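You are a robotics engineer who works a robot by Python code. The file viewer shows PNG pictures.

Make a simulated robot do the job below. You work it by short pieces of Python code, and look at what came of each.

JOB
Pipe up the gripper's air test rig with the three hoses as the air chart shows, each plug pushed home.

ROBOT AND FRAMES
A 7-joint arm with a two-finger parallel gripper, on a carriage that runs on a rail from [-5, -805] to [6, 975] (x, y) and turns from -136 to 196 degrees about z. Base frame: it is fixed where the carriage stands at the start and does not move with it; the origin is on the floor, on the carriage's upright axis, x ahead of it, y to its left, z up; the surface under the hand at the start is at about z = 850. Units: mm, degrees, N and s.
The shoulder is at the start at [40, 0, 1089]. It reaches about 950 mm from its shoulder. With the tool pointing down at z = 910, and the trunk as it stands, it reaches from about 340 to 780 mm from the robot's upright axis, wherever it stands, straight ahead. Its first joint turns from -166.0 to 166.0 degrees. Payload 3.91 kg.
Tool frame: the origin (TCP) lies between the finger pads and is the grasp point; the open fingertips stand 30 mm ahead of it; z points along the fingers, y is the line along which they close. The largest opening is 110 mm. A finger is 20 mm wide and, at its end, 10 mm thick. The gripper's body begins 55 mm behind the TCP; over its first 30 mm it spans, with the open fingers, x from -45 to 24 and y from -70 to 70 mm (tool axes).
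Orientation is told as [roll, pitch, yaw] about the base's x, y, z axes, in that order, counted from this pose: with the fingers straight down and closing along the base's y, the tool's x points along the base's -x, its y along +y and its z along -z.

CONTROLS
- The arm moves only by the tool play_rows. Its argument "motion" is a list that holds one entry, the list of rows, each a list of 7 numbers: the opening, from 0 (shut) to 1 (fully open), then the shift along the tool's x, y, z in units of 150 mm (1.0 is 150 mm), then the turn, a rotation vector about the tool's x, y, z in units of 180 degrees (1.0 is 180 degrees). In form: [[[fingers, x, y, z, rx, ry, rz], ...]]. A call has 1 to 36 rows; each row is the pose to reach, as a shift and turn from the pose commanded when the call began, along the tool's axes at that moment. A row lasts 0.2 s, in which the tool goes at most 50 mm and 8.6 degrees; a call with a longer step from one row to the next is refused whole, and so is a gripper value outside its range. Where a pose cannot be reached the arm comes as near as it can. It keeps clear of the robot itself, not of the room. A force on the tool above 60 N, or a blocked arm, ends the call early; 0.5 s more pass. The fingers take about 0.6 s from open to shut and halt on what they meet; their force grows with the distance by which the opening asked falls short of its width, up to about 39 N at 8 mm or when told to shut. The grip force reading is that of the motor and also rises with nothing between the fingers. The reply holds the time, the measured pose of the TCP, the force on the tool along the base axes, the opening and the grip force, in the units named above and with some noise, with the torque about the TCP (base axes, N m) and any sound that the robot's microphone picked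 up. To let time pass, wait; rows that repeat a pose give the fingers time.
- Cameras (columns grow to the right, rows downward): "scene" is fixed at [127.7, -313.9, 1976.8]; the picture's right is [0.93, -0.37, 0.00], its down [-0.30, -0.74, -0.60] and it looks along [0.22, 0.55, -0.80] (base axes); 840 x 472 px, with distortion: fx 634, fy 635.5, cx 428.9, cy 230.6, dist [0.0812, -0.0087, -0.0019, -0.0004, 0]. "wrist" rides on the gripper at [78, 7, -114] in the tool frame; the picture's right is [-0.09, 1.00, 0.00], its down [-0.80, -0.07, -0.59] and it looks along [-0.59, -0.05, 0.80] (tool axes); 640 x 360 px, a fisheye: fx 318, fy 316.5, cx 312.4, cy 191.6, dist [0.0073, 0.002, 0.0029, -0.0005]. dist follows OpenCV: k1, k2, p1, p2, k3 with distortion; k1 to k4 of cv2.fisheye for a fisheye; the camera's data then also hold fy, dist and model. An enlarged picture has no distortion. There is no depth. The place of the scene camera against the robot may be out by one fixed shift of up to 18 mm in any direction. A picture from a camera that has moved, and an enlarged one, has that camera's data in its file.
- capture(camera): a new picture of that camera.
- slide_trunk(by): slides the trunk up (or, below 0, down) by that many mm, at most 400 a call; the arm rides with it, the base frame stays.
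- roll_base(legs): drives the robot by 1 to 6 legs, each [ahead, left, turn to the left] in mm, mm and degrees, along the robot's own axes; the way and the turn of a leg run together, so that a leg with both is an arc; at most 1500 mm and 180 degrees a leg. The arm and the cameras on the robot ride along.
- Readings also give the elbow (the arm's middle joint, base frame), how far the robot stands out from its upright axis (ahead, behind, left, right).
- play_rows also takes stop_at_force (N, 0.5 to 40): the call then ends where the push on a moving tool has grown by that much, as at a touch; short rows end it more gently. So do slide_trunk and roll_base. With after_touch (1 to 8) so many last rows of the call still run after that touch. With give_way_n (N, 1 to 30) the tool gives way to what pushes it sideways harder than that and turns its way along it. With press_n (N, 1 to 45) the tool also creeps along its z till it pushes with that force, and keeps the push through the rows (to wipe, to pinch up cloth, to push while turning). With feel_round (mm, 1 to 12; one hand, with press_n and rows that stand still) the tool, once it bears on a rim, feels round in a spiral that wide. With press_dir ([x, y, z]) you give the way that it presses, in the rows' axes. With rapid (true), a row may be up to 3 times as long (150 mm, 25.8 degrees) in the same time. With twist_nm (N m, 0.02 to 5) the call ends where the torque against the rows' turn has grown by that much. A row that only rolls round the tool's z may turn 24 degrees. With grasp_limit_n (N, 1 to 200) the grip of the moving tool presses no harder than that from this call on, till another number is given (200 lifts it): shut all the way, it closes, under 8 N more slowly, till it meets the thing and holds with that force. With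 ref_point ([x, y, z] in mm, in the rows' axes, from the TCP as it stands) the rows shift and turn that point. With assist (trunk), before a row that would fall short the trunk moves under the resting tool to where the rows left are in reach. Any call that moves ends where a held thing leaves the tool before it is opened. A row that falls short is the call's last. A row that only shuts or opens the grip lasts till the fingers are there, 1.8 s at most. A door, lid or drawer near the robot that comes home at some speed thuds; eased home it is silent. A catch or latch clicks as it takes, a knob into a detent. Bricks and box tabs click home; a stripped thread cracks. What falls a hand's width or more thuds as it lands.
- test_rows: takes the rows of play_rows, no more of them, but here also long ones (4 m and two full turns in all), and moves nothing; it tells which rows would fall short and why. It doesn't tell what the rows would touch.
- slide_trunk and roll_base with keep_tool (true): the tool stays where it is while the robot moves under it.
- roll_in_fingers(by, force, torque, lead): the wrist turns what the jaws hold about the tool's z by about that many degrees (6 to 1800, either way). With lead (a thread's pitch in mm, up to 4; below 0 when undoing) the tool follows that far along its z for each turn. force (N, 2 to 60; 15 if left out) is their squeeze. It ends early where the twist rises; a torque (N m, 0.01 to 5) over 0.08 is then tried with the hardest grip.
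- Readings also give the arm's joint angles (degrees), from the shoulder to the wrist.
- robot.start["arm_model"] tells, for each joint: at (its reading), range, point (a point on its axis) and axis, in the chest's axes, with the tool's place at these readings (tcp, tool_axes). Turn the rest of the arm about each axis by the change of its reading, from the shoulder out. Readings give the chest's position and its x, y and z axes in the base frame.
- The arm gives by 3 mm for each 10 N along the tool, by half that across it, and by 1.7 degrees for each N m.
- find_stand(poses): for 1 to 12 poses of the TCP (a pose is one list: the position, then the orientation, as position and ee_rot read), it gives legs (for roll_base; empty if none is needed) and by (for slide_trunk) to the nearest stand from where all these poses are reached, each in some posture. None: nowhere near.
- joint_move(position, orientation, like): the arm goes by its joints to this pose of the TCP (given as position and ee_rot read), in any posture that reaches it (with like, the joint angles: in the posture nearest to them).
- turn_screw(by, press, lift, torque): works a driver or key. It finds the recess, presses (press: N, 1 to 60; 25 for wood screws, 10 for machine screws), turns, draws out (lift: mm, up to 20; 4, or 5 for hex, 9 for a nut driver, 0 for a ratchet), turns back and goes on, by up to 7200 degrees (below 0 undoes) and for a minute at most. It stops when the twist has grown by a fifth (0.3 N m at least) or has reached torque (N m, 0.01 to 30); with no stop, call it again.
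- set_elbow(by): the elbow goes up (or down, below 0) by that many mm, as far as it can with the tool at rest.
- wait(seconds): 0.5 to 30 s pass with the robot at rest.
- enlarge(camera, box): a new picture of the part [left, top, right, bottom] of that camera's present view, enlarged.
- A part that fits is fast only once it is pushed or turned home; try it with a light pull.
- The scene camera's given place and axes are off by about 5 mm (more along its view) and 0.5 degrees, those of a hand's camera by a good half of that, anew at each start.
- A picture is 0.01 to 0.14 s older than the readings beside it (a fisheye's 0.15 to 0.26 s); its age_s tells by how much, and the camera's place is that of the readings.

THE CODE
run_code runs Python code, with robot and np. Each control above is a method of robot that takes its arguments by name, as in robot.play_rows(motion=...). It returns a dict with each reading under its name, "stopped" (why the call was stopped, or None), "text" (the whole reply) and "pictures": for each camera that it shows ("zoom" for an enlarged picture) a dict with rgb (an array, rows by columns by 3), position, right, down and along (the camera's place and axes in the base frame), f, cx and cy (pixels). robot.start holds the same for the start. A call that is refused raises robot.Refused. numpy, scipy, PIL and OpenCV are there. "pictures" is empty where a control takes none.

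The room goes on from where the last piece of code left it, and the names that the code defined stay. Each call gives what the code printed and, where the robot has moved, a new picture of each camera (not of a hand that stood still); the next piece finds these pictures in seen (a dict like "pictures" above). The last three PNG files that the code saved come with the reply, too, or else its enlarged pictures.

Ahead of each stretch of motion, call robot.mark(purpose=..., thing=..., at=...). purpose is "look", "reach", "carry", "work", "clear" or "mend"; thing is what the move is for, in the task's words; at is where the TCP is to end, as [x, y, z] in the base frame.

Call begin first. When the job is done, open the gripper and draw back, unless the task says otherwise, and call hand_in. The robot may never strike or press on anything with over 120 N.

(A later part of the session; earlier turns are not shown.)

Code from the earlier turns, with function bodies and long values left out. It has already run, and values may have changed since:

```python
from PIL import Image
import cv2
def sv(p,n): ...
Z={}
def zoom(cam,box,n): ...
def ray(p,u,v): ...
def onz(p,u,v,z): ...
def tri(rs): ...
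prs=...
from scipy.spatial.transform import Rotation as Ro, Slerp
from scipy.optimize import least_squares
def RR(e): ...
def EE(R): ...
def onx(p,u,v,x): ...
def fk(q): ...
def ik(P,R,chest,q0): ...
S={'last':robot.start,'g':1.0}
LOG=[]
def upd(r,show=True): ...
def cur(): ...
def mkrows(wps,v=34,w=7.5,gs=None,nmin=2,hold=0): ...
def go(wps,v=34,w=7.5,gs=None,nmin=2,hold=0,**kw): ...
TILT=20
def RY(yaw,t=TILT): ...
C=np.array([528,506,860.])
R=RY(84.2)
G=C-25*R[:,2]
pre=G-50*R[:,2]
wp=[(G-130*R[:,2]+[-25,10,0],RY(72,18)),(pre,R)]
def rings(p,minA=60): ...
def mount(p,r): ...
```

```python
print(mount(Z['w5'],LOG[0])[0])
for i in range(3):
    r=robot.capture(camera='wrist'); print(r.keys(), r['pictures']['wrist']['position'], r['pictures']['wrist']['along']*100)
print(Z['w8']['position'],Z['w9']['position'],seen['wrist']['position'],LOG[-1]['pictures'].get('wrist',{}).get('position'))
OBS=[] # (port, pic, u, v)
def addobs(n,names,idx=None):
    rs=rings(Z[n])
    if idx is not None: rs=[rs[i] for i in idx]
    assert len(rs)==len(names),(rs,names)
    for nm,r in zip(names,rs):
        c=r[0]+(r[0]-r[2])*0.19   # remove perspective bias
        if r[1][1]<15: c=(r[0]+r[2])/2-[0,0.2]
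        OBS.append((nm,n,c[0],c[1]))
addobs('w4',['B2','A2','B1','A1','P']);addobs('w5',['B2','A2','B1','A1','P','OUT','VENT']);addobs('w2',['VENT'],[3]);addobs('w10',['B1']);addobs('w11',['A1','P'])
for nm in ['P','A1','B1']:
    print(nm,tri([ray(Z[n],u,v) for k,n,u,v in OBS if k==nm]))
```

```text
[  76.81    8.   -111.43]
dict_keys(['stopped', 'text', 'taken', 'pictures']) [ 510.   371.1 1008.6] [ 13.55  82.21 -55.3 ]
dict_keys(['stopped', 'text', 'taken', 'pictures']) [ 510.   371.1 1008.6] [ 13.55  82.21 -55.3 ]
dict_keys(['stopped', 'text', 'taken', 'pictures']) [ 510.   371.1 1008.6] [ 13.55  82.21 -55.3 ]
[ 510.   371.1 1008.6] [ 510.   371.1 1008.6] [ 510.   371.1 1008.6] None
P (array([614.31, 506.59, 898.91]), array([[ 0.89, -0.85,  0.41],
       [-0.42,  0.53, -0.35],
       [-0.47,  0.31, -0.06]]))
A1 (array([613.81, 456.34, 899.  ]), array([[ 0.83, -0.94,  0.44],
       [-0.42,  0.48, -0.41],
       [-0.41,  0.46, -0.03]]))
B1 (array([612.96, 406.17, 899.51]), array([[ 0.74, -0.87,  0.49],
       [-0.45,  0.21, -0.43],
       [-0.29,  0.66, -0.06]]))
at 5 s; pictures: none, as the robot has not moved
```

```python
def proj(p,X):
    d=np.array(X,float)-p['position']; z=d@p['along']; return np.stack([p['cx']+p['f']*(d@p['right'])/z,p['cy']+p['f']*(d@p['down'])/z],-1)
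print('ferrule',tri([ray(Z['w7'],195,310),ray(Z['w8'],322,105)]))
print('tip',tri([ray(Z['w7'],510,323),ray(Z['w8'],340,396)]))
print('top front',tri([ray(Z['w7'],368,330),ray(Z['w8'],333,314)]))
print('top rear',tri([ray(Z['w7'],250,327),ray(Z['w8'],328,210)]))
for u,v in [(330,5),(480,218),(635,448)]: print('valve foot',onx(Z['w9'],u,v,613.8))
P,Rc=cur()
for u,v in [(141,328),(166,447),(502,298),(500,420)]:
    o,d=ray(Z['w8'],u,v);o=Rc.T@(o-P);d=Rc.T@d;print('fing',o+d*(30-o[2])/d[2])
for z in (858,860): print(onz(Z['w8'],322,105,z),onz(Z['w8'],340,396,z),onz(Z['w8'],279,205,z+7),onz(Z['w8'],378,205,z+7),onz(Z['w8'],323,350,z),onz(Z['w8'],355,350,z))
```

```text
ferrule (array([527.33, 482.26, 856.83]), array([[-0.26, -0.15, -0.14],
       [ 0.26,  0.15,  0.14]]))
tip (array([536.41, 549.3 , 857.04]), array([[-0.11, -0.04, -0.07],
       [ 0.11,  0.04,  0.07]]))
top front (array([532.1 , 518.91, 863.81]), array([[ 0.3 ,  0.13,  0.18],
       [-0.3 , -0.13, -0.18]]))
top rear (array([528.33, 494.22, 865.59]), array([[ 0.4 ,  0.2 ,  0.23],
       [-0.4 , -0.2 , -0.23]]))
valve foot [613.8  397.3  850.62]
valve foot [613.8  437.43 850.3 ]
valve foot [613.8  511.6  852.97]
fing [  9.37 -25.82  30.  ]
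fing [ -9.59 -25.7   30.  ]
fing [ 9.5  22.44 30.  ]
fing [-9.26 22.14 30.  ]
[526.93 481.15 858.  ] [536.12 548.05 858.  ] [536.14 492.55 865.  ] [521.   495.79 865.  ] [536.9  534.19 858.  ] [531.  535.5 858. ]
[526.7  479.69 860.  ] [535.77 545.7  860.  ] [535.77 490.86 867.  ] [520.85 494.05 867.  ] [536.54 532.03 860.  ] [530.72 533.32 860.  ]
at 5 s; pictures: none, as the robot has not moved
```

```python
R=RY(82.3);C=np.array([529,506.3,858.]);G=C-26.3*R[:,2];print(G)
r=go([(G,R)],v=12,gs=[.33],stop_at_force=5)
zoom('wrist',[250,90,380,220],'w12')
```

```text
[527.79 497.39 882.71]
t 7.8 pos [524.9, 497.2, 883.4] rot [0.1, -20.1, 82.6] F [0.4, -0.4, 0.7] T [0.01, 0.0, 0.01] gap 37.1 gf 0.1 stop None q [-20.5, 45.4, 12.5, 96.7, 15.7, 27.7, -67.4] {"joints allow a turn about the tool's z of": [270.0, -160.0]}
at 8 s; pictures: scene, wrist, w12.png
```

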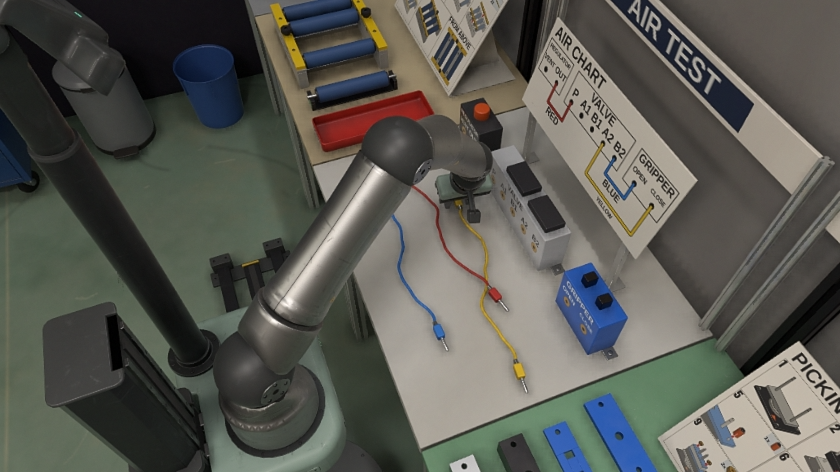

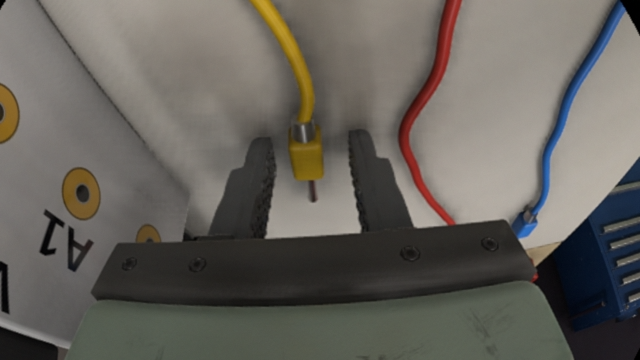

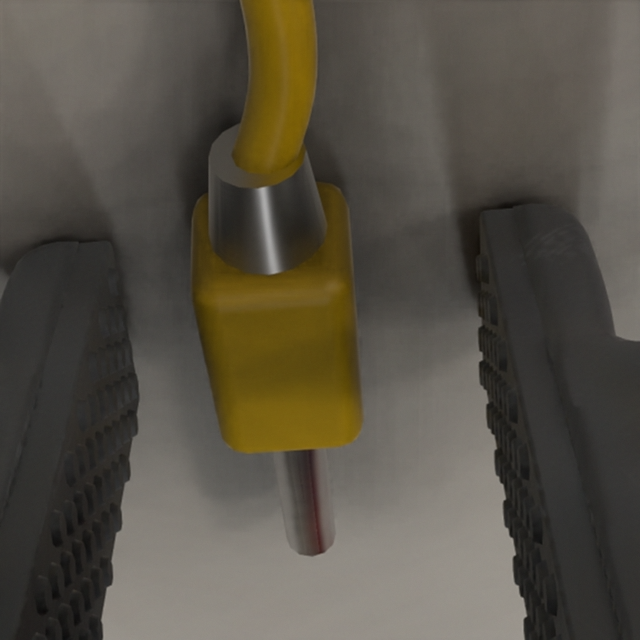

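```python
print(mount(Z['w12'],S['last'])[0], Z['w12']['position'])
zoom('wrist',[45,160,115,230],'w13')
r=upd(robot.play_rows(motion=[[[0.2,0,-2/150,0.3/150,0,0,0],[0,0,-2/150,0.3/150,0,0,0],[0,0,-2/150,0.3/150,0,0,0]]]));S['g']=0
zoom('wrist',[250,90,380,220],'w14')
print(mount(Z['w14'],S['last'])[0], Z['w14']['position'])
addobs('w13',['A1'])
print(tri([ray(Z[n],u,v) for k,n,u,v in OBS if k=='A1']))
```

```text
[  77.27    4.82 -112.18] [506.  387.6 962.2]
t 8.8 pos [527.7, 496.9, 882.4] rot [0.1, -20.0, 82.3] F [-0.3, -0.5, 3.0] T [0.06, -0.04, -0.02] gap 14.8 gf 39.0 stop None q [-20.5, 45.6, 12.4, 96.4, 15.7, 27.7, -67.1] {'mean force': [-0.69, -0.83, 2.34], "joints allow a turn about the tool's z of": [270.0, -160.0]}
[  77.09    5.22 -111.48] [507.9 388.  960.8]
(array([613.26, 456.  , 900.11]), array([[ 1.07, -1.02,  0.62],
       [-0.23,  0.03, -0.19],
       [-0.24,  0.71,  0.32],
       [-0.6 ,  0.28, -0.75]]))
at 9 s; pictures: scene, wrist, w13.png, w14.png
```

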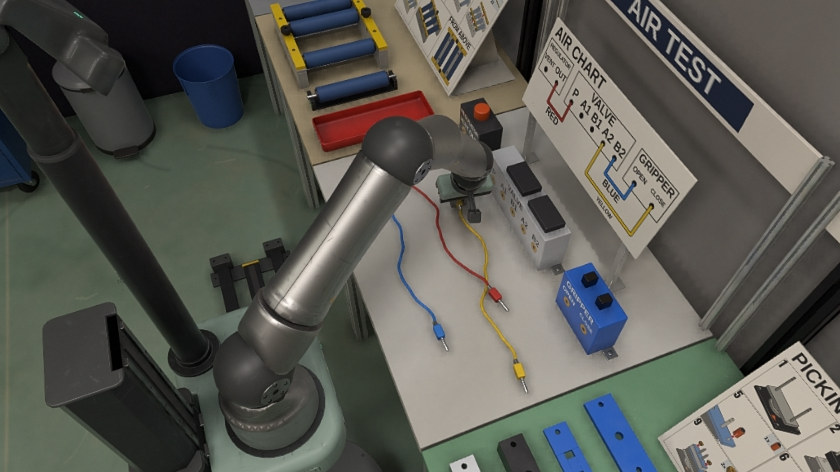

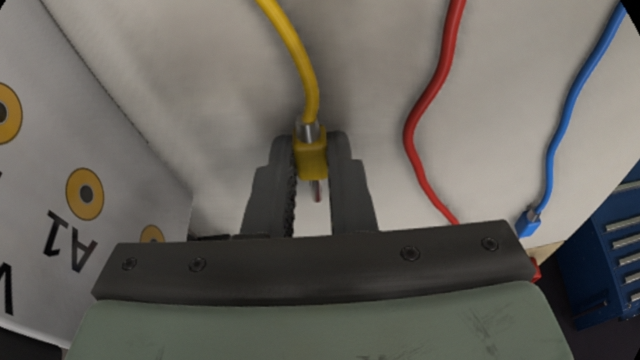

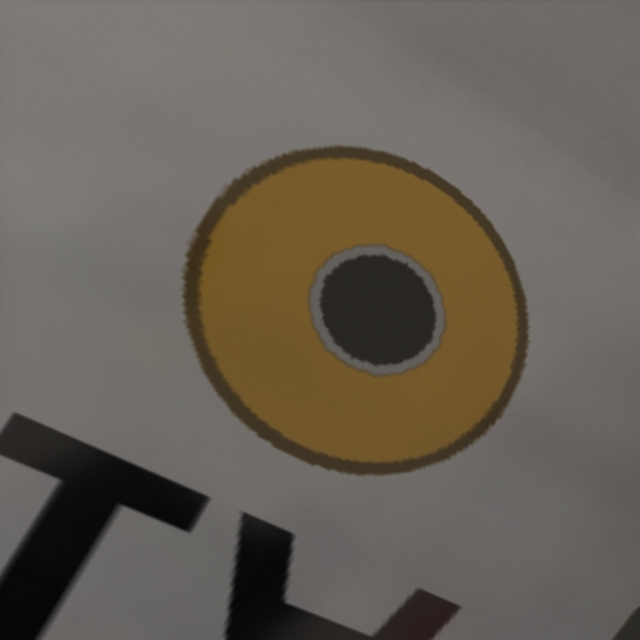

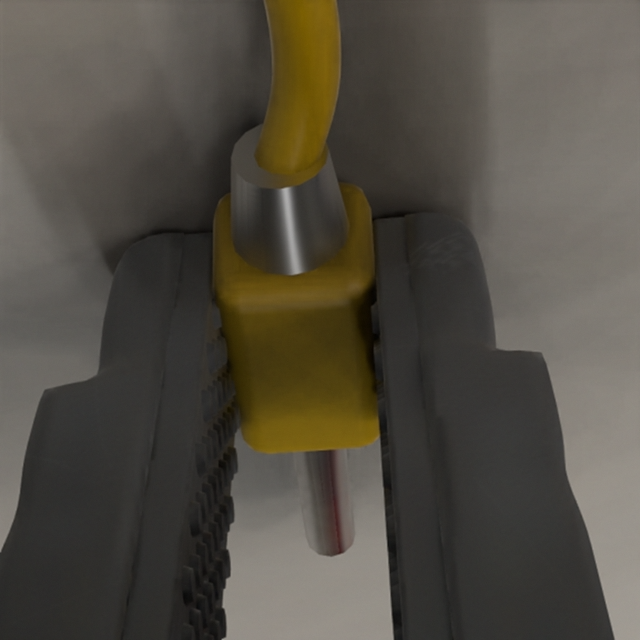

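```python
MS=[mount(Z['w4'],robot.start),mount(Z['w5'],LOG[0]),mount(Z['w8'],LOG[1]),mount(Z['w12'],LOG[2]),mount(Z['w14'],LOG[3])]
MT=np.mean([m[0] for m in MS],0); MR=Ro.from_matrix([m[1] for m in MS]).mean().as_matrix();print(MT)
def campose(p):
    Rcam=Ro.from_matrix(np.array([p['right'],p['down'],p['along']]).T).as_matrix()
    R=Rcam@MR.T; return p['position']-R@MT,R
def cur():
    return campose(robot.capture(camera='wrist')['pictures']['wrist'])
for n in ['w4','w5','w8','w12','w14']:
    P,R=campose(Z[n]);print(n,P,EE(R))
AX=np.array([-np.cos(np.radians(TILT)),0,np.sin(np.radians(TILT))])
CT=np.array([0,0,25.9]);TIP=CT+43*AX
PORT={'A2':np.array([612.6,356.3,899.6]),'P':np.array([613.7,506.3,899.6]),'B2':np.array([612.2,306.3,899.6])}
R=RY(-0.4);home=PORT['A2']-R@(CT+13*AX);pre=PORT['A2']-R@(TIP+12*AX);print(pre,home)
robot.mark(purpose='carry',thing='yellow hose plug to valve A2',at=list(pre))
P,Rc=cur()
go([(P+[-1,-4,28],RY(80)),([526,420,938],RY(42)),([533,364,928],RY(6)),(pre,R)],v=28)
zoom('wrist',[260,110,380,230],'w15')
P,Rc=cur();print(P,EE(Rc))
```

```text
[  77.55    6.02 -111.7 ]
w4 [ 352.49  343.28 1190.92] [ 0.04 -0.01  0.08]
w5 [ 353.51  500.13 1192.12] [-0.01 -0.08  0.05]
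w8 [527.22 481.12 930.34] [  0.04 -20.09  84.16]
w12 [526.05 497.12 883.91] [  0.17 -20.08  82.55]
w14 [528.78 497.29 882.4 ] [  0.14 -20.03  82.14]
[548.74 356.75 923.94] [590.74 356.45 923.94]
t 12.8 pos [548.8, 355.1, 924.4] rot [-0.3, -20.0, -0.3] F [-0.9, -0.2, 0.2] T [0.04, -0.01, 0.0] gap 14.8 gf 38.9 stop None q [-48.9, 37.2, -30.9, 111.0, 28.1, 19.5, 1.5] {"joints allow a turn about the tool's z of": [200.0, -250.0]}
[547.85 355.54 924.88] [ -0.16 -20.31  -0.37]
at 13 s; pictures: scene, wrist, w15.png
```

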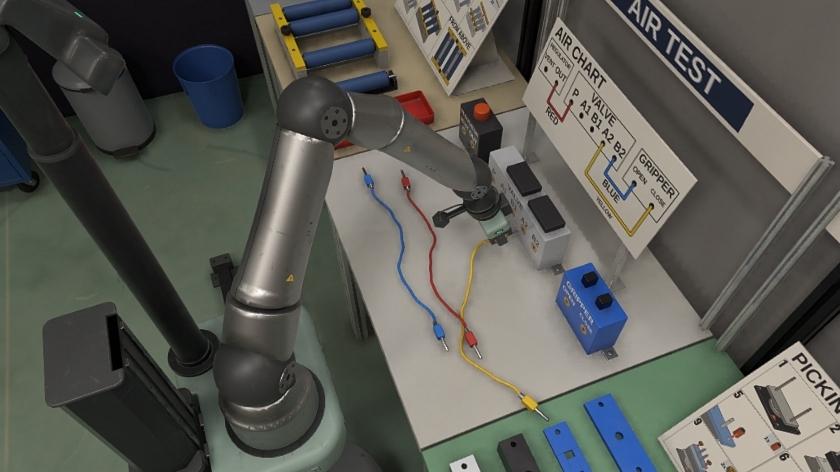

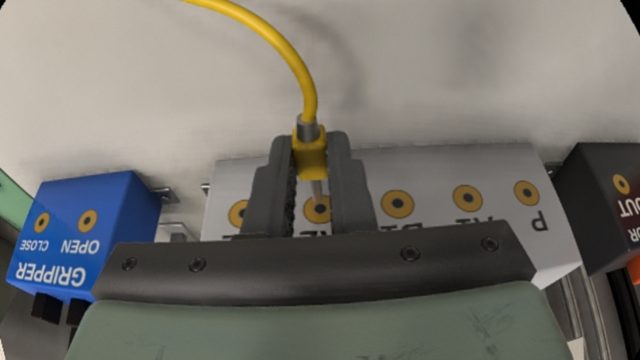

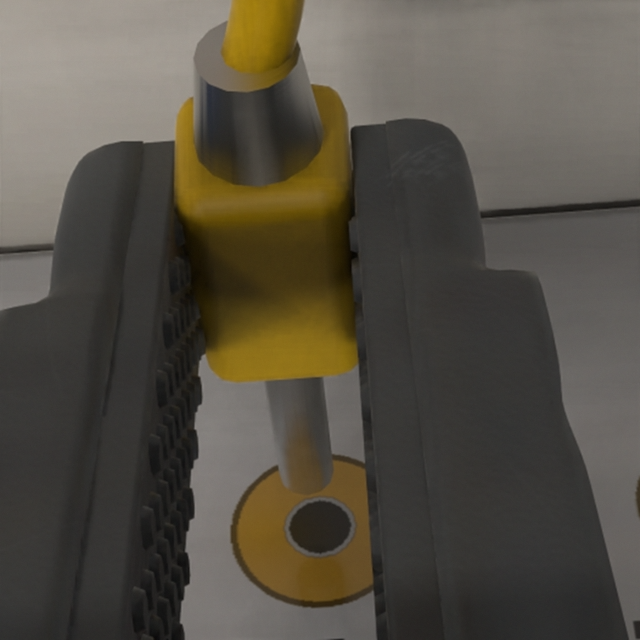

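```python
zoom('wrist',[20,185,110,255],'w18')
zoom('wrist',[595,160,640,205],'w19')
zoom('wrist',[370,160,550,240],'w17')
zoom('wrist',[290,170,350,230],'w16')
for n in ['w17','w18','w19','w16']:
    print(n); [print('  ',x) for x in rings(Z[n])]
zoom('scene',[420,300,580,440],'s6')
```

```text
w17
   (array([ 78.7, 324.2]), array([32.1, 39.5]), array([ 79.2, 325.9]), array([75.4, 93.5]))
   (array([299.5, 310. ]), array([30.8, 42.7]), array([299.5, 312.3]), array([ 73.5, 103.6]))
   (array([526.7, 295.5]), array([30.1, 47.2]), array([526.1, 297.5]), array([ 70.2, 113.4]))
w18
   (array([199.5, 320.4]), array([28.7, 58.2]), array([200.7, 322.5]), array([ 66.7, 139.4]))
   (array([508.6, 300.6]), array([31.9, 55.2]), array([509.5, 302.7]), array([ 74.5, 131.4]))
w19
   (array([341. , 334.5]), array([ 47.2, 104.6]), array([339.7, 338.9]), array([114.8, 256.6]))
w16
   (array([224.3,  47. ]), array([3.9, 4.1]), array([270.1,  92.3]), array([190.2, 222.8]))
   (array([323.5, 386.6]), array([ 89.3, 104.7]), array([305. , 392.9]), array([211.1, 230.5]))
at 13 s; pictures: w17.png, w16.png, s6.png
```

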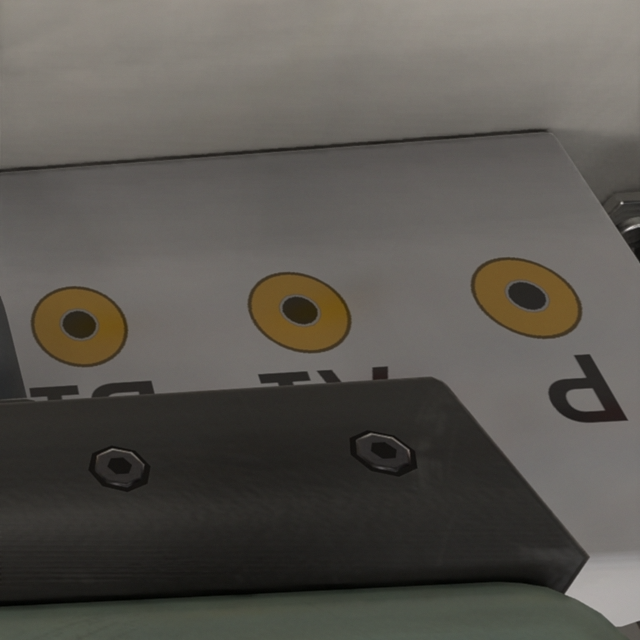

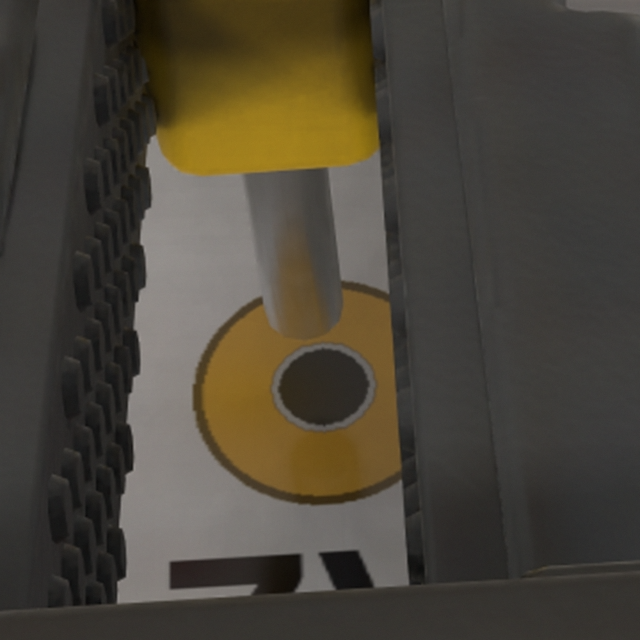

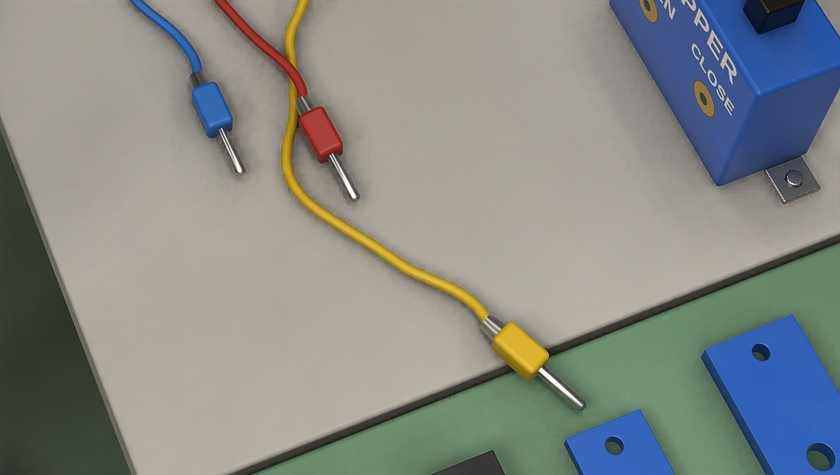

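```python
addobs('w17',['B1','A1','P']);addobs('w18',['CLOSE','OPEN']);addobs('w19',['OUT']);addobs('w3',['OPEN'],[0]);OBS.append(('A2','w16',323.5,385.3))
OBS+= [('_fer','w7',195,310),('_fer','w8',321.5,105.5),('_fer','w12',259,154),('_tip','w7',512,323),('_tip','w8',340,394),('_tip','w12',311,536)]
PN=['VENT','OUT','P','A1','B1','A2','B2','OPEN','CLOSE']
def BA(verbose=True):
    views=sorted({tuple(Z[n]['position']) for k,n,u,v in OBS}); ex=sorted({k for k,*_ in OBS if k[0]=='_'})
    x0=np.r_[np.zeros(6),613,0,900,0,[675,625,506,456,406,356,306,170,106],np.ravel([tri([ray(Z[n],u,v) for k,n,u,v in OBS if k==e])[0] for e in ex]),np.zeros(6*len(views))]
    o=19+3*len(ex)
    def pts(x):
        D={k:np.array([x[6]+x[7]*(x[10+i]-400),x[10+i],x[8]+x[9]*(x[10+i]-400)]) for i,k in enumerate(PN)}
        D.update({k:x[19+3*i:22+3*i] for i,k in enumerate(ex)});return D
    def cam(x,p):
        t=tuple(p['position']);e=x[o+6*views.index(t):][:6] if t in views else np.zeros(6)
        Rm=np.array([p['right'],p['down'],p['along']]).T
        R2=Ro.from_rotvec(np.radians(e[3:])).as_matrix()@Rm@Ro.from_rotvec(np.radians(x[3:6])).as_matrix()
        q=dict(p);q.update(position=p['position']+Rm@x[:3]+e[:3],right=R2[:,0],down=R2[:,1],along=R2[:,2]);return q
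    def f(x):
        D=pts(x);res=[];cs={}
        for k,n,u,v in OBS:
            if n not in cs: cs[n]=cam(x,Z[n])
            sg=max(0.35,Z[n]['f']*0.0004)*(3 if k[0]=='_' else 1)
            res+=list((proj(cs[n],D[k])-[u,v])/sg)
        return np.r_[res,x[:3]/2,x[3:6]/0.25,x[9]/0.0005,(x[o:].reshape(-1,6)/[.6,.6,.6,.1,.1,.1]).ravel()]
    s=least_squares(f,x0);x=s.x
    if verbose:
        print('cost',s.cost,'mount',x[:6],'yaw',-np.degrees(x[7]));print(pts(x));print(x[o:].reshape(-1,6));print(s.fun[:2*len(OBS)].round(1))
    return pts(x),(lambda p:cam(x,p)),x
D,cc,xb=BA()
c=cc(Z['w17'])
for u,v in [(5,170),(300,148),(545,131)]:
    print('foot',onx(c,u,v,D['A1'][0]))
c=cc(Z['w16']);dd=(D['A2']-c['position'])@c['along'];print('depth',dd,'hole',88*dd/c['f'],'ring',2*(323.5-193)*dd/c['f'])
# tip in camera frame at grasp
c12=cc(Z['w12']);print('tip depth w12',(D['_tip']-c12['position'])@c12['along'],'fer',(D['_fer']-c12['position'])@c12['along'])
```

```text
cost 6.297603160133488 mount [ 1.86  0.83  0.16  0.12 -0.18  0.02] yaw -0.4921034464551468
{'VENT': array([614.05, 670.42, 900.97]), 'OUT': array([613.63, 620.56, 900.97]), 'P': array([612.64, 505.91, 900.96]), 'A1': array([612.21, 456.05, 900.96]), 'B1': array([611.78, 406.19, 900.95]), 'A2': array([611.36, 356.44, 900.95]), 'B2': array([610.93, 306.55, 900.95]), 'OPEN': array([609.75, 169.1 , 900.94]), 'CLOSE': array([609.2 , 105.31, 900.94]), '_fer': array([525.74, 482.25, 859.01]), '_tip': array([535.14, 549.46, 857.93])}
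[[ 0.2  -0.34  0.23  0.02 -0.08 -0.09]
 [-0.02 -0.1  -0.13 -0.    0.02 -0.03]
 [-0.03  0.45 -0.33 -0.05  0.03 -0.01]
 [-0.18 -0.21 -0.46 -0.05 -0.    0.04]
 [ 0.03  0.2   0.7   0.   -0.    0.05]]
[ 0.1 -0.3  0.  -0.1 -0.3  0.3 -0.3  0.2 -0.1 -0.1 -0.1 -0.   0.3  0.  -0.  -0.1  0.2 -0.1 -0.   0.   0.2  0.4 -0.4  0.1  0.4  0.3 -0.2  0.1 -0.1
 -0.1  0.6 -0.3  0.   0.1  0.4  0.2  0.1  0.4 -0.2 -0.2  0.   0.1 -0.1 -0.2 -0.1 -0.2  0.2  0.1 -0.1 -0.1 -0.5 -0.3  0.2  0.8 -0.2 -0.5 -0.3 -0.7
 -0.4  0.2  0.1  0. ]
foot [612.21 395.55 852.25]
foot [612.21 471.1  852.84]
foot [612.21 531.11 853.72]
depth 201.74214264845162 hole 7.435940755209945 ring 22.054324285338588
tip depth w12 194.43898082262282 fer 137.50748668616666
at 13 s; pictures: none, as the robot has not moved
```

```python
def camR(c): return np.array([c['right'],c['down'],c['along']]).T
c14=cc(Z['w14']);print(Z['w14']['f'],Z['w15']['f'],Z['w16']['f'])
tipw=onz(c14,329,537,858.5);ferw=onz(c14,281,154,858.7)
tipc=camR(c14).T@(tipw-c14['position']);ferc=camR(c14).T@(ferw-c14['position']);print(tipc,ferc,np.linalg.norm(tipc-ferc))
c=cc(Z['w15']);t=c['position']+camR(c)@tipc;fe=c['position']+camR(c)@ferc
print(proj(c,t),proj(c,fe),proj(cc(Z['w16']),t));print(t,fe,'port',D['A2'],'delta',D['A2']-t)
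def overlay(n,tipc,ferc,out):
    p=Z[n];im=p['rgb'].copy();ax=(tipc-ferc);ax/=np.linalg.norm(ax);y=MR.T@np.array([0,1,0.]);y-=ax*(y@ax);y/=np.linalg.norm(y);z=np.cross(ax,y)
    pr=lambda X:np.stack([p['cx']+p['f']*X[...,0]/X[...,2],p['cy']+p['f']*X[...,1]/X[...,2]],-1)
    a=np.linspace(0,2*np.pi,40)[:,None]
    for cen,r in [(tipc,2),(tipc-1.5*ax,3),(ferc,4.5)]:
        cv2.polylines(im,[(pr(cen+r*(np.cos(a)*y+np.sin(a)*z))*16).astype(np.int32)],True,(0,255,0),1,cv2.LINE_AA,4)
    for s in (30,56):
        cv2.polylines(im,[(pr(np.array([tipc-s*ax+8*(i*y+j*z) for i,j in[(1,1),(1,-1),(-1,-1),(-1,1)]]))*16).astype(np.int32)],True,(0,255,255),1,cv2.LINE_AA,4)
    Image.fromarray(im).save(out)
overlay('w15',tipc,ferc,'o1.png');overlay('w16',tipc,ferc,'o2.png')
```

```text
1490.6 1635.3 2387.5
[  2.86   4.32 191.89] [ -2.36 -32.07 136.83] 66.21033557943622
[302.72 474.25] [250.07  54.13] [298.  309.6]
[599.33 355.26 900.82] [533.12 356.16 900.73] port [611.36 356.44 900.95] delta [12.03  1.18  0.13]
at 13 s; pictures: o1.png, o2.png
```

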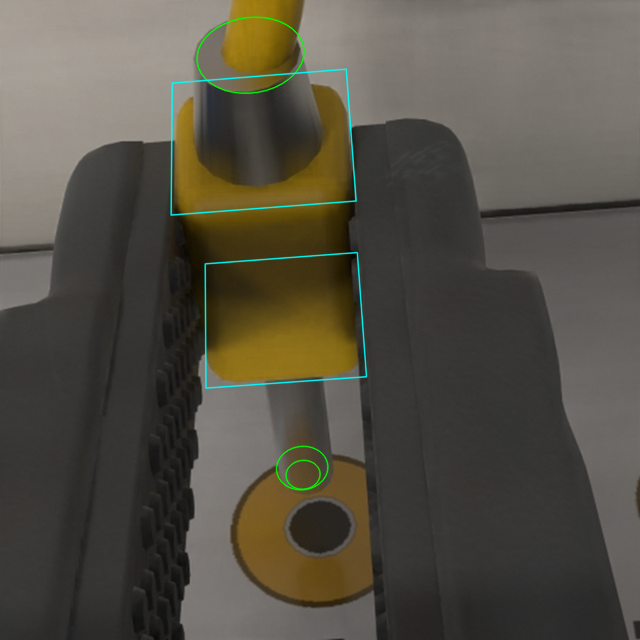

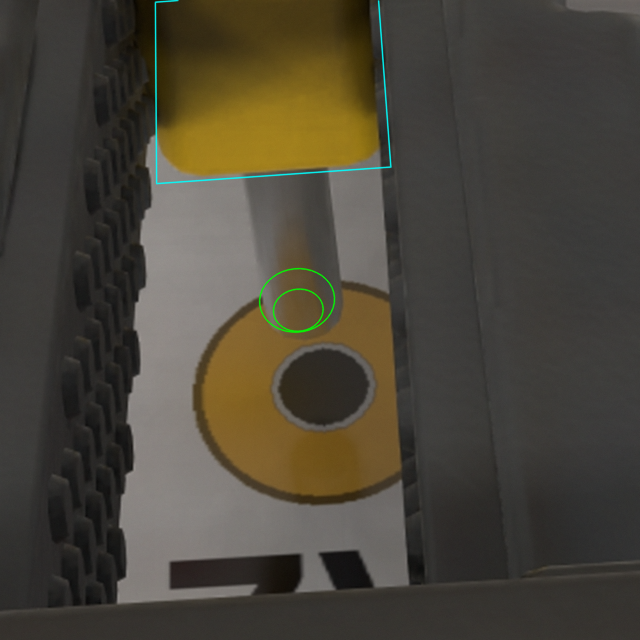

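```python
N=np.array([1,-0.008,0.])
P,Rc=cur();P_pre=P.copy()
robot.mark(purpose='work',thing='push yellow hose plug into valve A2',at=list(P+42*N+[0,0.8,0]))
d=np.array([0,0.85,-0.1])
r=go([(P+d+5*N,Rc),(P+d+43*N,Rc)],v=2.5,stop_at_force=8)
print(r['text']);print(cur()[0]-P_pre)
zoom('wrist',[260,110,380,230],'w20')
```

```text
t 16.5 pos [578.4, 356.9, 923.5] rot [-0.1, -20.3, -0.3] F [0.1, 0.3, 1.1] T [0.03, -0.06, 0.06] gap 14.8 gf 39.1 stop stopped in row 16: the force on the tool changed by as much as was asked; the commanded pose now lies on the row's line, as far along as the tool got q [-46.2, 39.9, -30.3, 105.5, 27.9, 22.1, 1.2] {"joints allow a turn about the tool's z of": [200.0, -250.0], 'stopped in row 16': "the force on the tool changed by as much as was asked; the commanded pose now lies on the row's line, as far along as the tool got"}
t: 16.5
position: [578.4, 356.9, 923.5]
ee_rot: [-0.1, -20.3, -0.3]
wrist_force: [0.1, 0.3, 1.1]
torque: [0.03, -0.06, 0.06]
finger_gap: 14.8
grasp_force: 39.1
joint angles: [-46.2, 39.9, -30.3, 105.5, 27.9, 22.1, 1.2]
elbow: [240.9, 337.0, 1361.2]
joints allow a turn about the tool's z of: [200.0, -250.0]
trunk travel left (down, up): [-535.0, 55.0]
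robot x, y, heading: [2.0, 155.6, 0.1]
stands out: [599.0, 209.0, 1029.0, 1173.0]
chest position: [1.5, 156.9, 1089.4]
chest axes: [[1.0, 0.0016, 0.0001], [-0.0016, 1.0, 0.0], [-0.0001, 0.0, 1.0]]
stopped in row 16: the force on the tool changed by as much as was asked; the commanded pose now lies on the row's line, as far along as the tool got
[30.06  2.41 -1.18]
at 16 s; pictures: scene, wrist, w20.png
```

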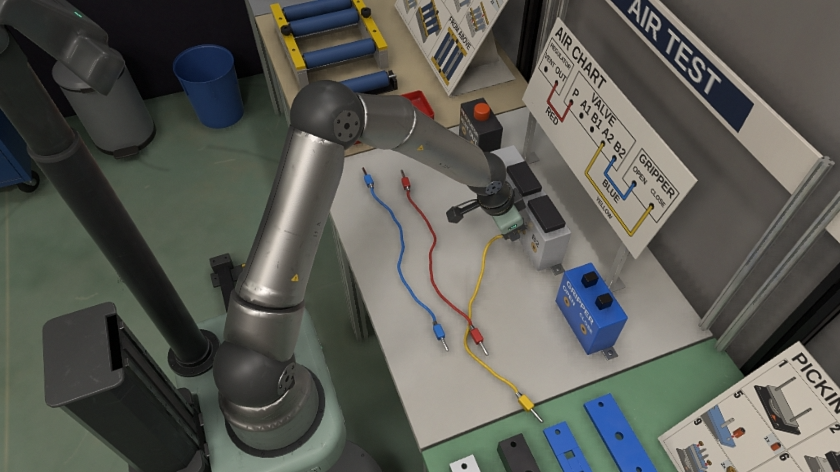

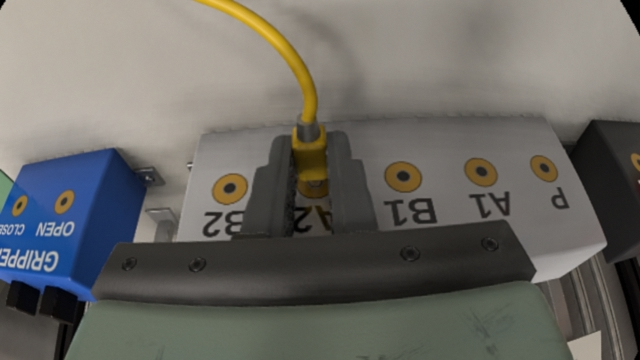

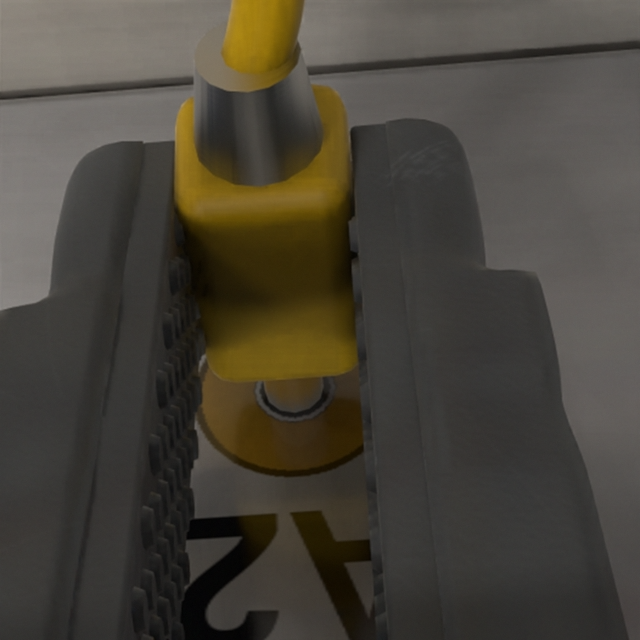

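```python
P,Rc=cur()
r=go([(P+15*N,Rc)],v=1.5,stop_at_force=28)
print(r['text']);print(cur()[0]-P_pre)
zoom('wrist',[260,110,380,230],'w21')
```

```text
t 19.5 pos [588.9, 355.7, 924.4] rot [-0.3, -19.4, -0.3] F [-9.6, -0.3, 1.9] T [0.01, 0.14, 0.0] gap 14.8 gf 38.9 stop None q [-45.1, 41.3, -30.2, 102.6, 27.5, 24.4, 1.3] {"joints allow a turn about the tool's z of": [200.0, -240.0], 'heard': 'snap'}
t: 19.5
position: [588.9, 355.7, 924.4]
ee_rot: [-0.3, -19.4, -0.3]
wrist_force: [-9.6, -0.3, 1.9]
torque: [0.01, 0.14, 0.0]
finger_gap: 14.8
grasp_force: 38.9
joint angles: [-45.1, 41.3, -30.2, 102.6, 27.5, 24.4, 1.3]
elbow: [246.2, 338.2, 1353.7]
joints allow a turn about the tool's z of: [200.0, -240.0]
trunk travel left (down, up): [-535.0, 55.0]
robot x, y, heading: [2.0, 155.6, 0.1]
stands out: [612.0, 209.0, 1029.0, 1173.0]
chest position: [0.9, 155.7, 1090.2]
chest axes: [[1.0, 0.0017, 0.0007], [-0.0017, 1.0, 0.0001], [-0.0007, -0.0001, 1.0]]
heard: snap
[41.66  2.88  0.37]
at 20 s; pictures: scene, wrist, w21.png
```

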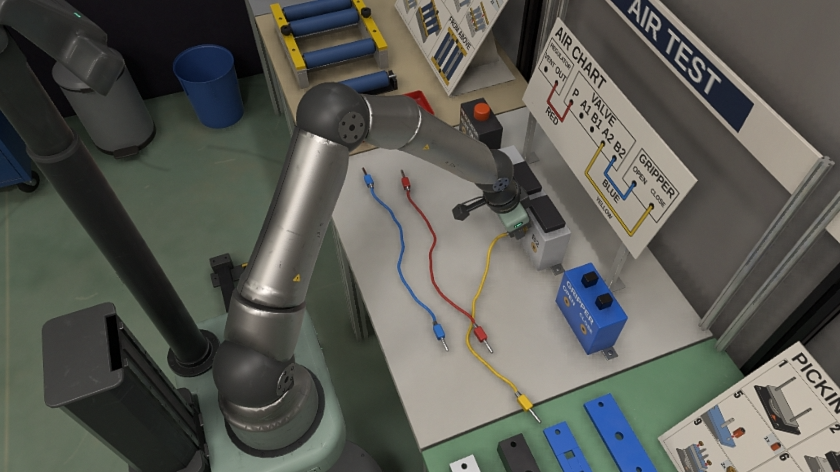

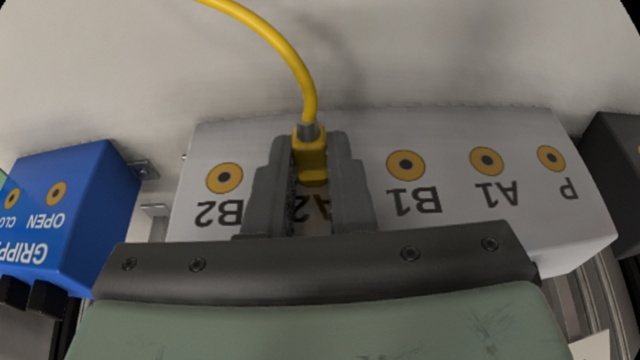

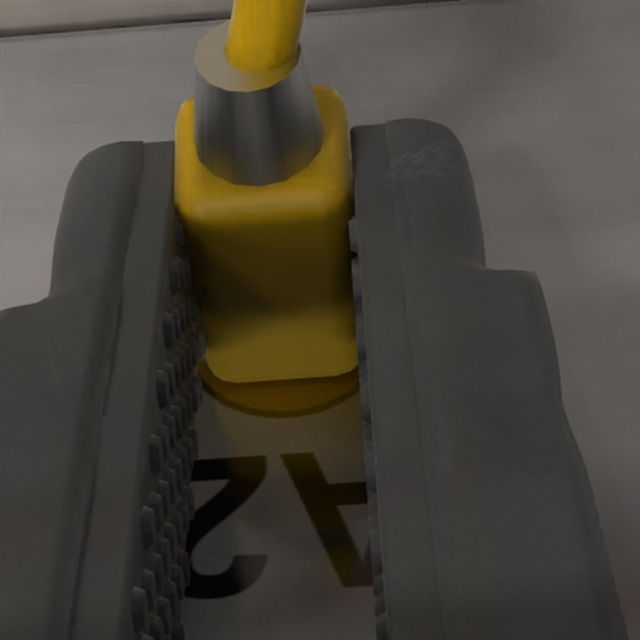

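```python
def fproj(p,X):
    d=np.array(X,float)-p['position'];v=np.array([d@p['right'],d@p['down'],d@p['along']])
    K=np.array([[p['f'],0,p['cx']],[0,p['fy'],p['cy']],[0,0,1]])
    return cv2.fisheye.projectPoints(v.reshape(1,1,3),np.zeros(3),np.zeros(3),K,np.array(p['dist']))[0][0,0]
def locate(names,verbose=True):
    "camera pose against the ports, from rings in enlarged pictures"
    p0=robot.capture(camera='wrist')['pictures']['wrist'];c0=cc(p0);ob=[]
    for k in names:
        u,v=fproj(c0,D[k]);h=26
        if not(8<u<632 and 8<v<352): continue
        p=robot.enlarge(camera='wrist',box=[int(max(0,u-h)),int(max(0,v-h)),int(min(640,u+h)),int(min(360,v+h))])['pictures']['zoom']
        e=proj(cc(p),D[k]);rs=[r for r in rings(p) if r[1][0]>20 and np.linalg.norm(r[0]-e)<90]
        if not rs: print('no',k);continue
        r=min(rs,key=lambda r:np.linalg.norm(r[0]-e));ob.append((k,p,r[0]))
    a=np.linspace(0,2*np.pi,24,endpoint=False)[:,None]
    def cam(x,p):
        R=Ro.from_rotvec(np.radians(x[3:])).as_matrix()@camR(c0);q=dict(p);q.update(position=c0['position']+x[:3],right=R[:,0],down=R[:,1],along=R[:,2]);return q
    bias=[]
    for k,p,uv in ob:
        c=cam(np.zeros(6),p);e=cv2.fitEllipse(proj(c,D[k]+4.3*(np.cos(a)*[0,1,0]+np.sin(a)*[0,0,1])).astype(np.float32));bias.append(np.array(e[0])-proj(c,D[k]))
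    def f(x): return np.r_[np.ravel([(proj(cam(x,p),D[k])+b-uv)/(p['f']*0.0005) for (k,p,uv),b in zip(ob,bias)]),x[:3]/0.8,x[3:]/0.12]
    s=least_squares(f,np.zeros(6))
    if verbose: print('locate',[o[0] for o in ob],s.x,'cost',round(s.cost,1))
    return lambda p:cam(s.x,p)
def depth(port,names,tipc):
    L=locate(names);c=L(Z['w21']);t=c['position']+camR(c)@tipc;print('tip rel port',t-D[port]);return t-D[port]
depth('A2',['B2','B1','A1','P','OPEN','CLOSE'],tipc)
P,Rc=cur()
r=go([(P+3*N,Rc)],v=1.5,hold=2)
depth('A2',['B2','B1','A1','P','OPEN','CLOSE'],tipc)
zoom('wrist',[260,110,380,230],'w22')
```

```text
locate ['B2', 'B1', 'A1', 'P', 'OPEN', 'CLOSE'] [-1.4  -1.77  0.12  0.03  0.05 -0.09] cost 4.8
tip rel port [27.91 -0.6   0.01]
t 21.1 pos [589.0, 355.7, 924.4] rot [-0.2, -19.4, -0.3] F [-15.9, 0.5, 4.2] T [0.0, 0.13, -0.01] gap 14.8 gf 38.8 stop None q [-45.0, 41.3, -30.1, 102.5, 27.5, 24.5, 1.3] {'mean force': [-15.58, -0.01, 4.51], "joints allow a turn about the tool's z of": [200.0, -240.0]}
locate ['B2', 'B1', 'A1', 'P', 'OPEN', 'CLOSE'] [-0.87 -1.85  0.1   0.03  0.03 -0.09] cost 4.0
tip rel port [28.58 -0.6  -0.03]
at 21 s; pictures: scene, wrist, w22.png
```

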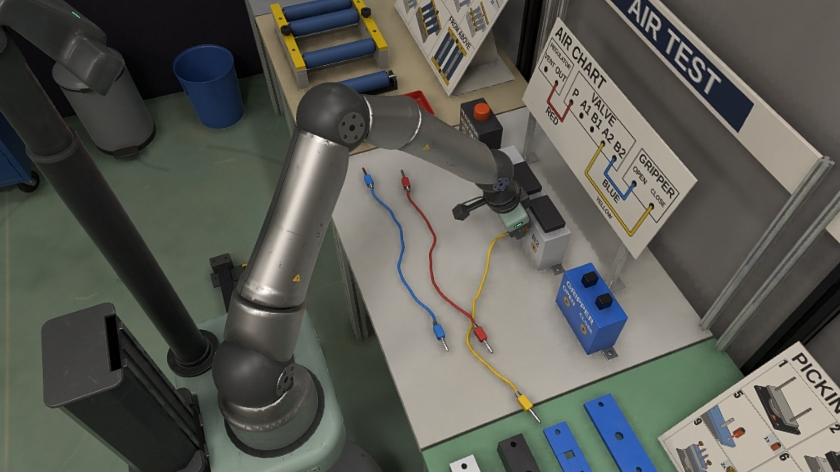

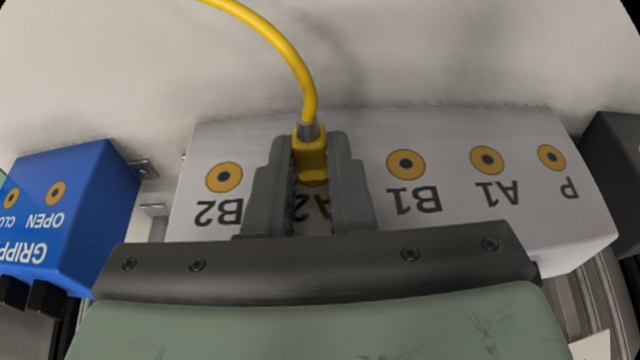

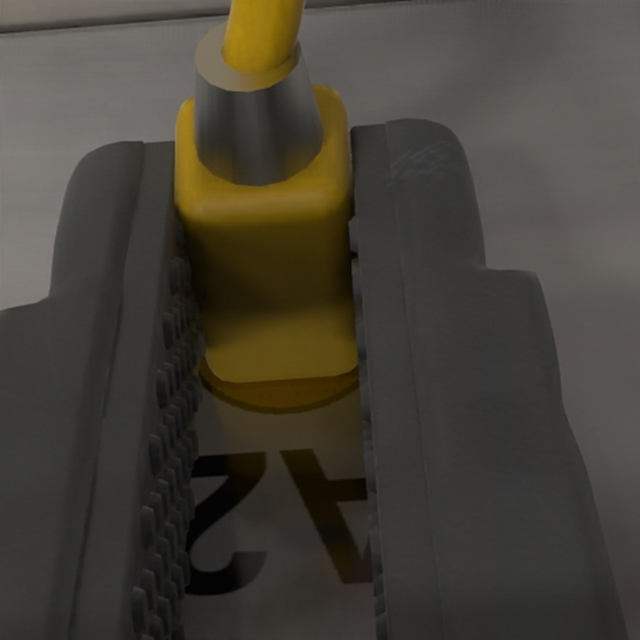

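```python
P,Rc=cur()
r=go([(P+3*N,Rc)],v=1.5,hold=2)
depth('A2',['B2','B1','A1','P','OPEN','CLOSE'],tipc)
zoom('wrist',[260,110,380,230],'w23')
```

```text
t 22.6 pos [589.1, 355.7, 924.5] rot [-0.3, -19.3, -0.3] F [-23.4, -0.7, 5.4] T [-0.01, 0.15, -0.01] gap 14.8 gf 38.7 stop None q [-44.8, 41.5, -30.0, 102.2, 27.5, 24.9, 1.3] {'mean force': [-22.58, -0.64, 5.24], "joints allow a turn about the tool's z of": [200.0, -240.0]}
locate ['B2', 'B1', 'A1', 'P', 'OPEN', 'CLOSE'] [-0.21 -1.75  0.41 -0.06 -0.01 -0.04] cost 2.9
tip rel port [28.58 -0.56 -0.1 ]
at 23 s; pictures: scene, wrist, w23.png
```

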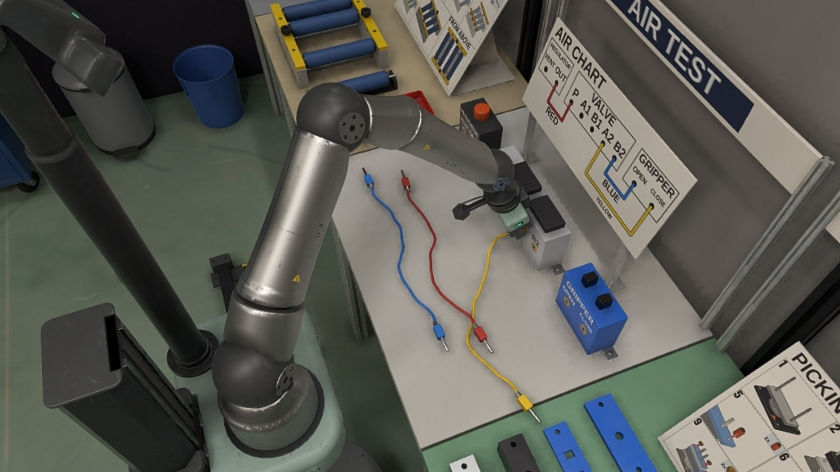

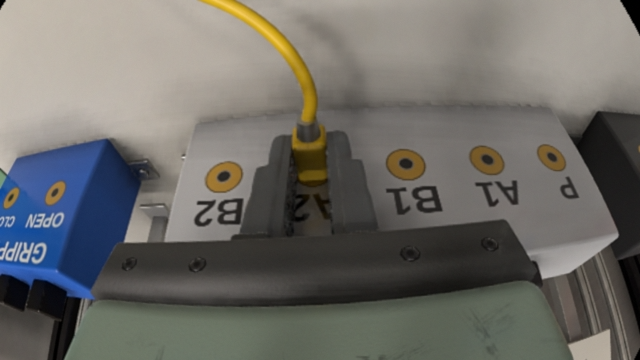

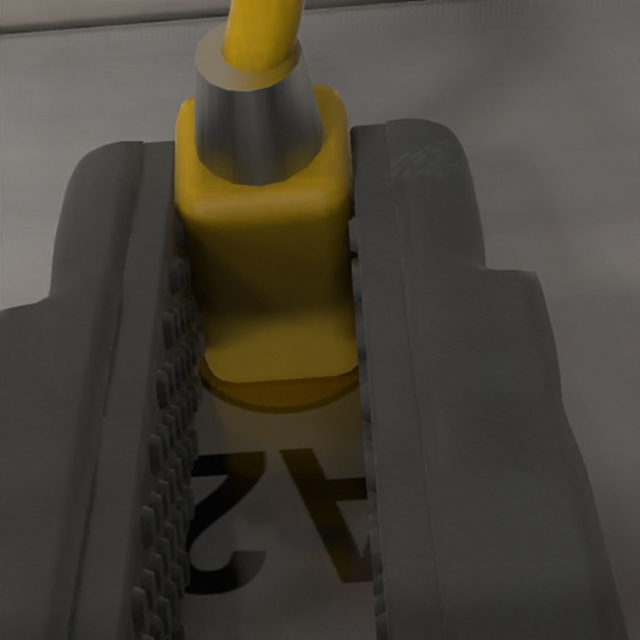

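```python
P,Rc=cur()
robot.mark(purpose='work',thing='light pull on yellow plug in A2',at=list(P))
r=go([(P-11*N,Rc)],v=4,hold=2)
depth('A2',['B2','B1','A1','P','OPEN','CLOSE'],tipc)
zoom('wrist',[260,110,380,230],'w24')
zoom('scene',[420,290,560,430],'s7')
```

```text
t 24.1 pos [588.7, 355.9, 923.6] rot [-0.1, -20.3, -0.2] F [2.3, -0.2, 1.0] T [-0.06, -0.12, -0.03] gap 14.8 gf 39.4 stop None q [-45.3, 41.0, -30.1, 103.3, 27.6, 23.1, 1.4] {'mean force': [2.14, -0.18, 1.88], "joints allow a turn about the tool's z of": [200.0, -250.0]}
locate ['B2', 'B1', 'A1', 'P', 'OPEN', 'CLOSE'] [-0.83 -1.23  0.54  0.04  0.    0.02] cost 2.2
tip rel port [28.6  -0.54  0.06]
at 24 s; pictures: scene, wrist, w24.png, s7.png
```

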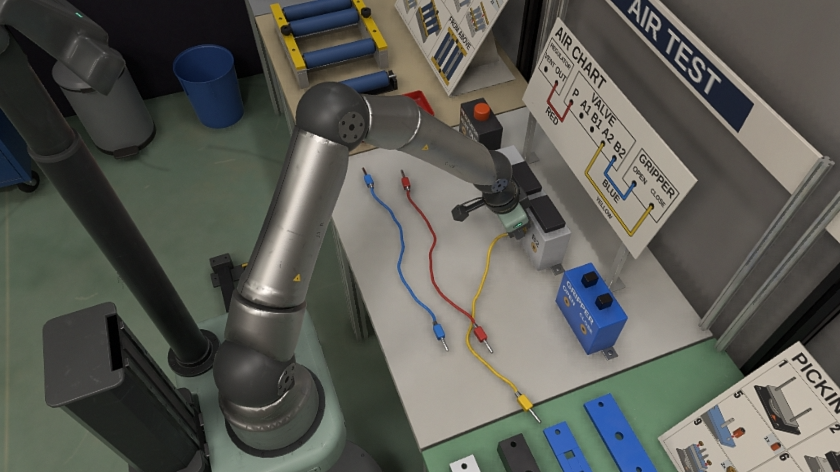

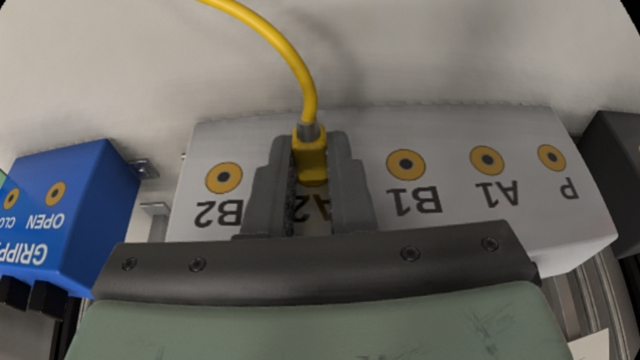

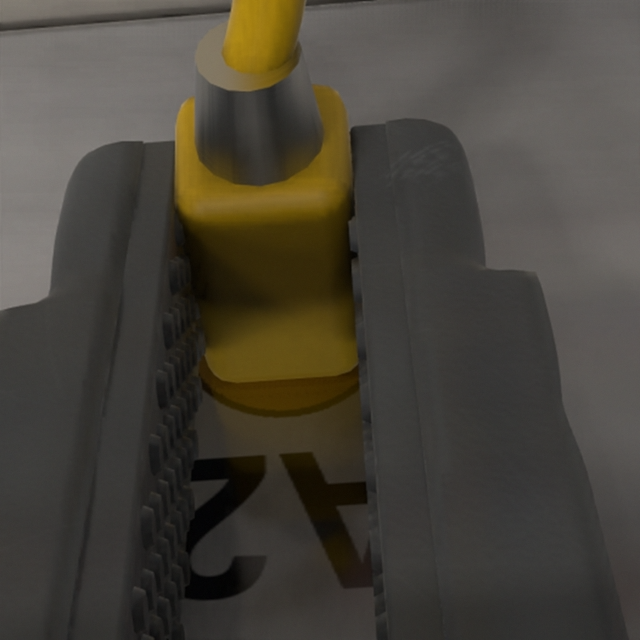

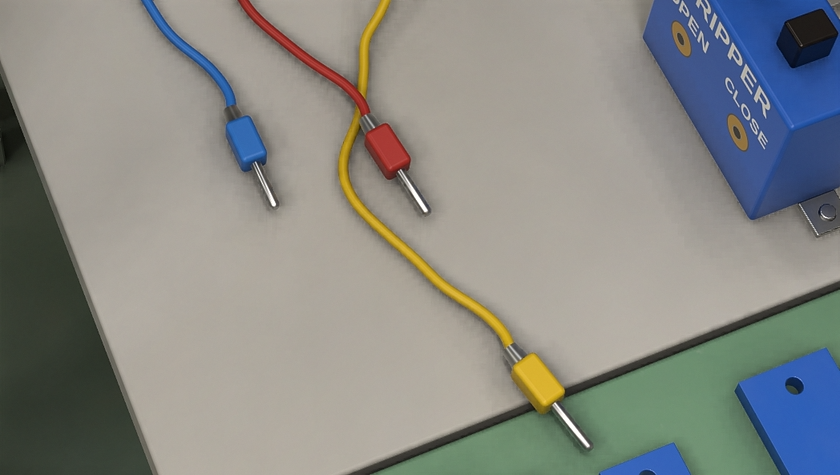

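```python
SO=[('P','s2',292,43),('A1','s2',338,119),('B1','s2',385,198),('A2','s2',434.5,281),('B2','s2',486,366),('OPEN','s3',324.5,166),('CLOSE','s3',412,311),('OUT','s1',285,205),('VENT','s1',234.5,121),('_fer','s4',689,411),('_tip','s4',645,284)]
SP=[(D[k],n,u,v) for k,n,u,v in SO]
for k in ['bluetipR','yeltipR','redtipR','bluetipL','redtipL','blueR','yelR','redR','blueL']:
    a,b=prs[k];SP.append((onz(cc(Z[b[0]]),*b[1:],859),*a))
def scam(x,p):
    R=Ro.from_rotvec(np.radians(x[3:])).as_matrix()@camR(p);q=dict(p);q.update(position=p['position']+x[:3],right=R[:,0],down=R[:,1],along=R[:,2]);return q
s=least_squares(lambda x:np.r_[np.ravel([(proj(scam(x,Z[n]),X)-[u,v])/2 for X,n,u,v in SP]),x[:3]/12,x[3:]/0.5],np.zeros(6));xs=s.x;print(xs,s.cost)
sc=lambda p:scam(xs,p)
def top(x0,x1,y0,y1,k=3,z=856,out='top.png',step=20):
    p0=sc(robot.capture(camera='scene')['pictures']['scene'])
    uv=proj(p0,[[x,y,z] for x in(x0,x1) for y in(y0,y1)])
    b=[int(max(0,uv[:,0].min()-4)),int(max(0,uv[:,1].min()-4)),int(min(840,uv[:,0].max()+4)),int(min(472,uv[:,1].max()+4))]
    p=sc(robot.enlarge(camera='scene',box=b)['pictures']['zoom'])
    return ortho(p,x0,x1,y0,y1,k,z,out,step)
def ortho(p,x0,x1,y0,y1,k,z,out,step=20):
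    X,Y=np.meshgrid(np.arange(x0,x1,1/k),np.arange(y1,y0,-1/k))
    uv=proj(p,np.stack([X,Y,0*X+z],-1)).astype(np.float32);im=cv2.remap(p['rgb'],uv[...,0],uv[...,1],cv2.INTER_LINEAR);g=im.copy()
    for x in range(int(np.ceil(x0/step))*step,int(x1),step):
        cv2.line(g,(int((x-x0)*k),0),(int((x-x0)*k),im.shape[0]),(255,255,255),1)
    for y in range(int(np.ceil(y0/step))*step,int(y1),step):
        cv2.line(g,(0,int((y1-y)*k)),(im.shape[1],int((y1-y)*k)),(255,255,255),1)
    im=cv2.addWeighted(im,.7,g,.3,0)
    for x in range(int(np.ceil(x0/step))*step,int(x1),step): cv2.putText(im,str(x),(int((x-x0)*k)-12,12),0,.4,(0,0,0))
    for y in range(int(np.ceil(y0/step))*step,int(y1),step): cv2.putText(im,str(y),(2,int((y1-y)*k)+4),0,.4,(0,0,0))
    Image.fromarray(im).save(out)
top(240,700,-20,900,k=1.1,out='t1.png',step=50)
top(330,510,120,300,k=4,z=858,out='t2.png')
```

```text
[ 0.9  -2.03 -9.3   0.11 -0.06  0.15] 11.997887824288318
at 24 s; pictures: t1.png, t2.png
```

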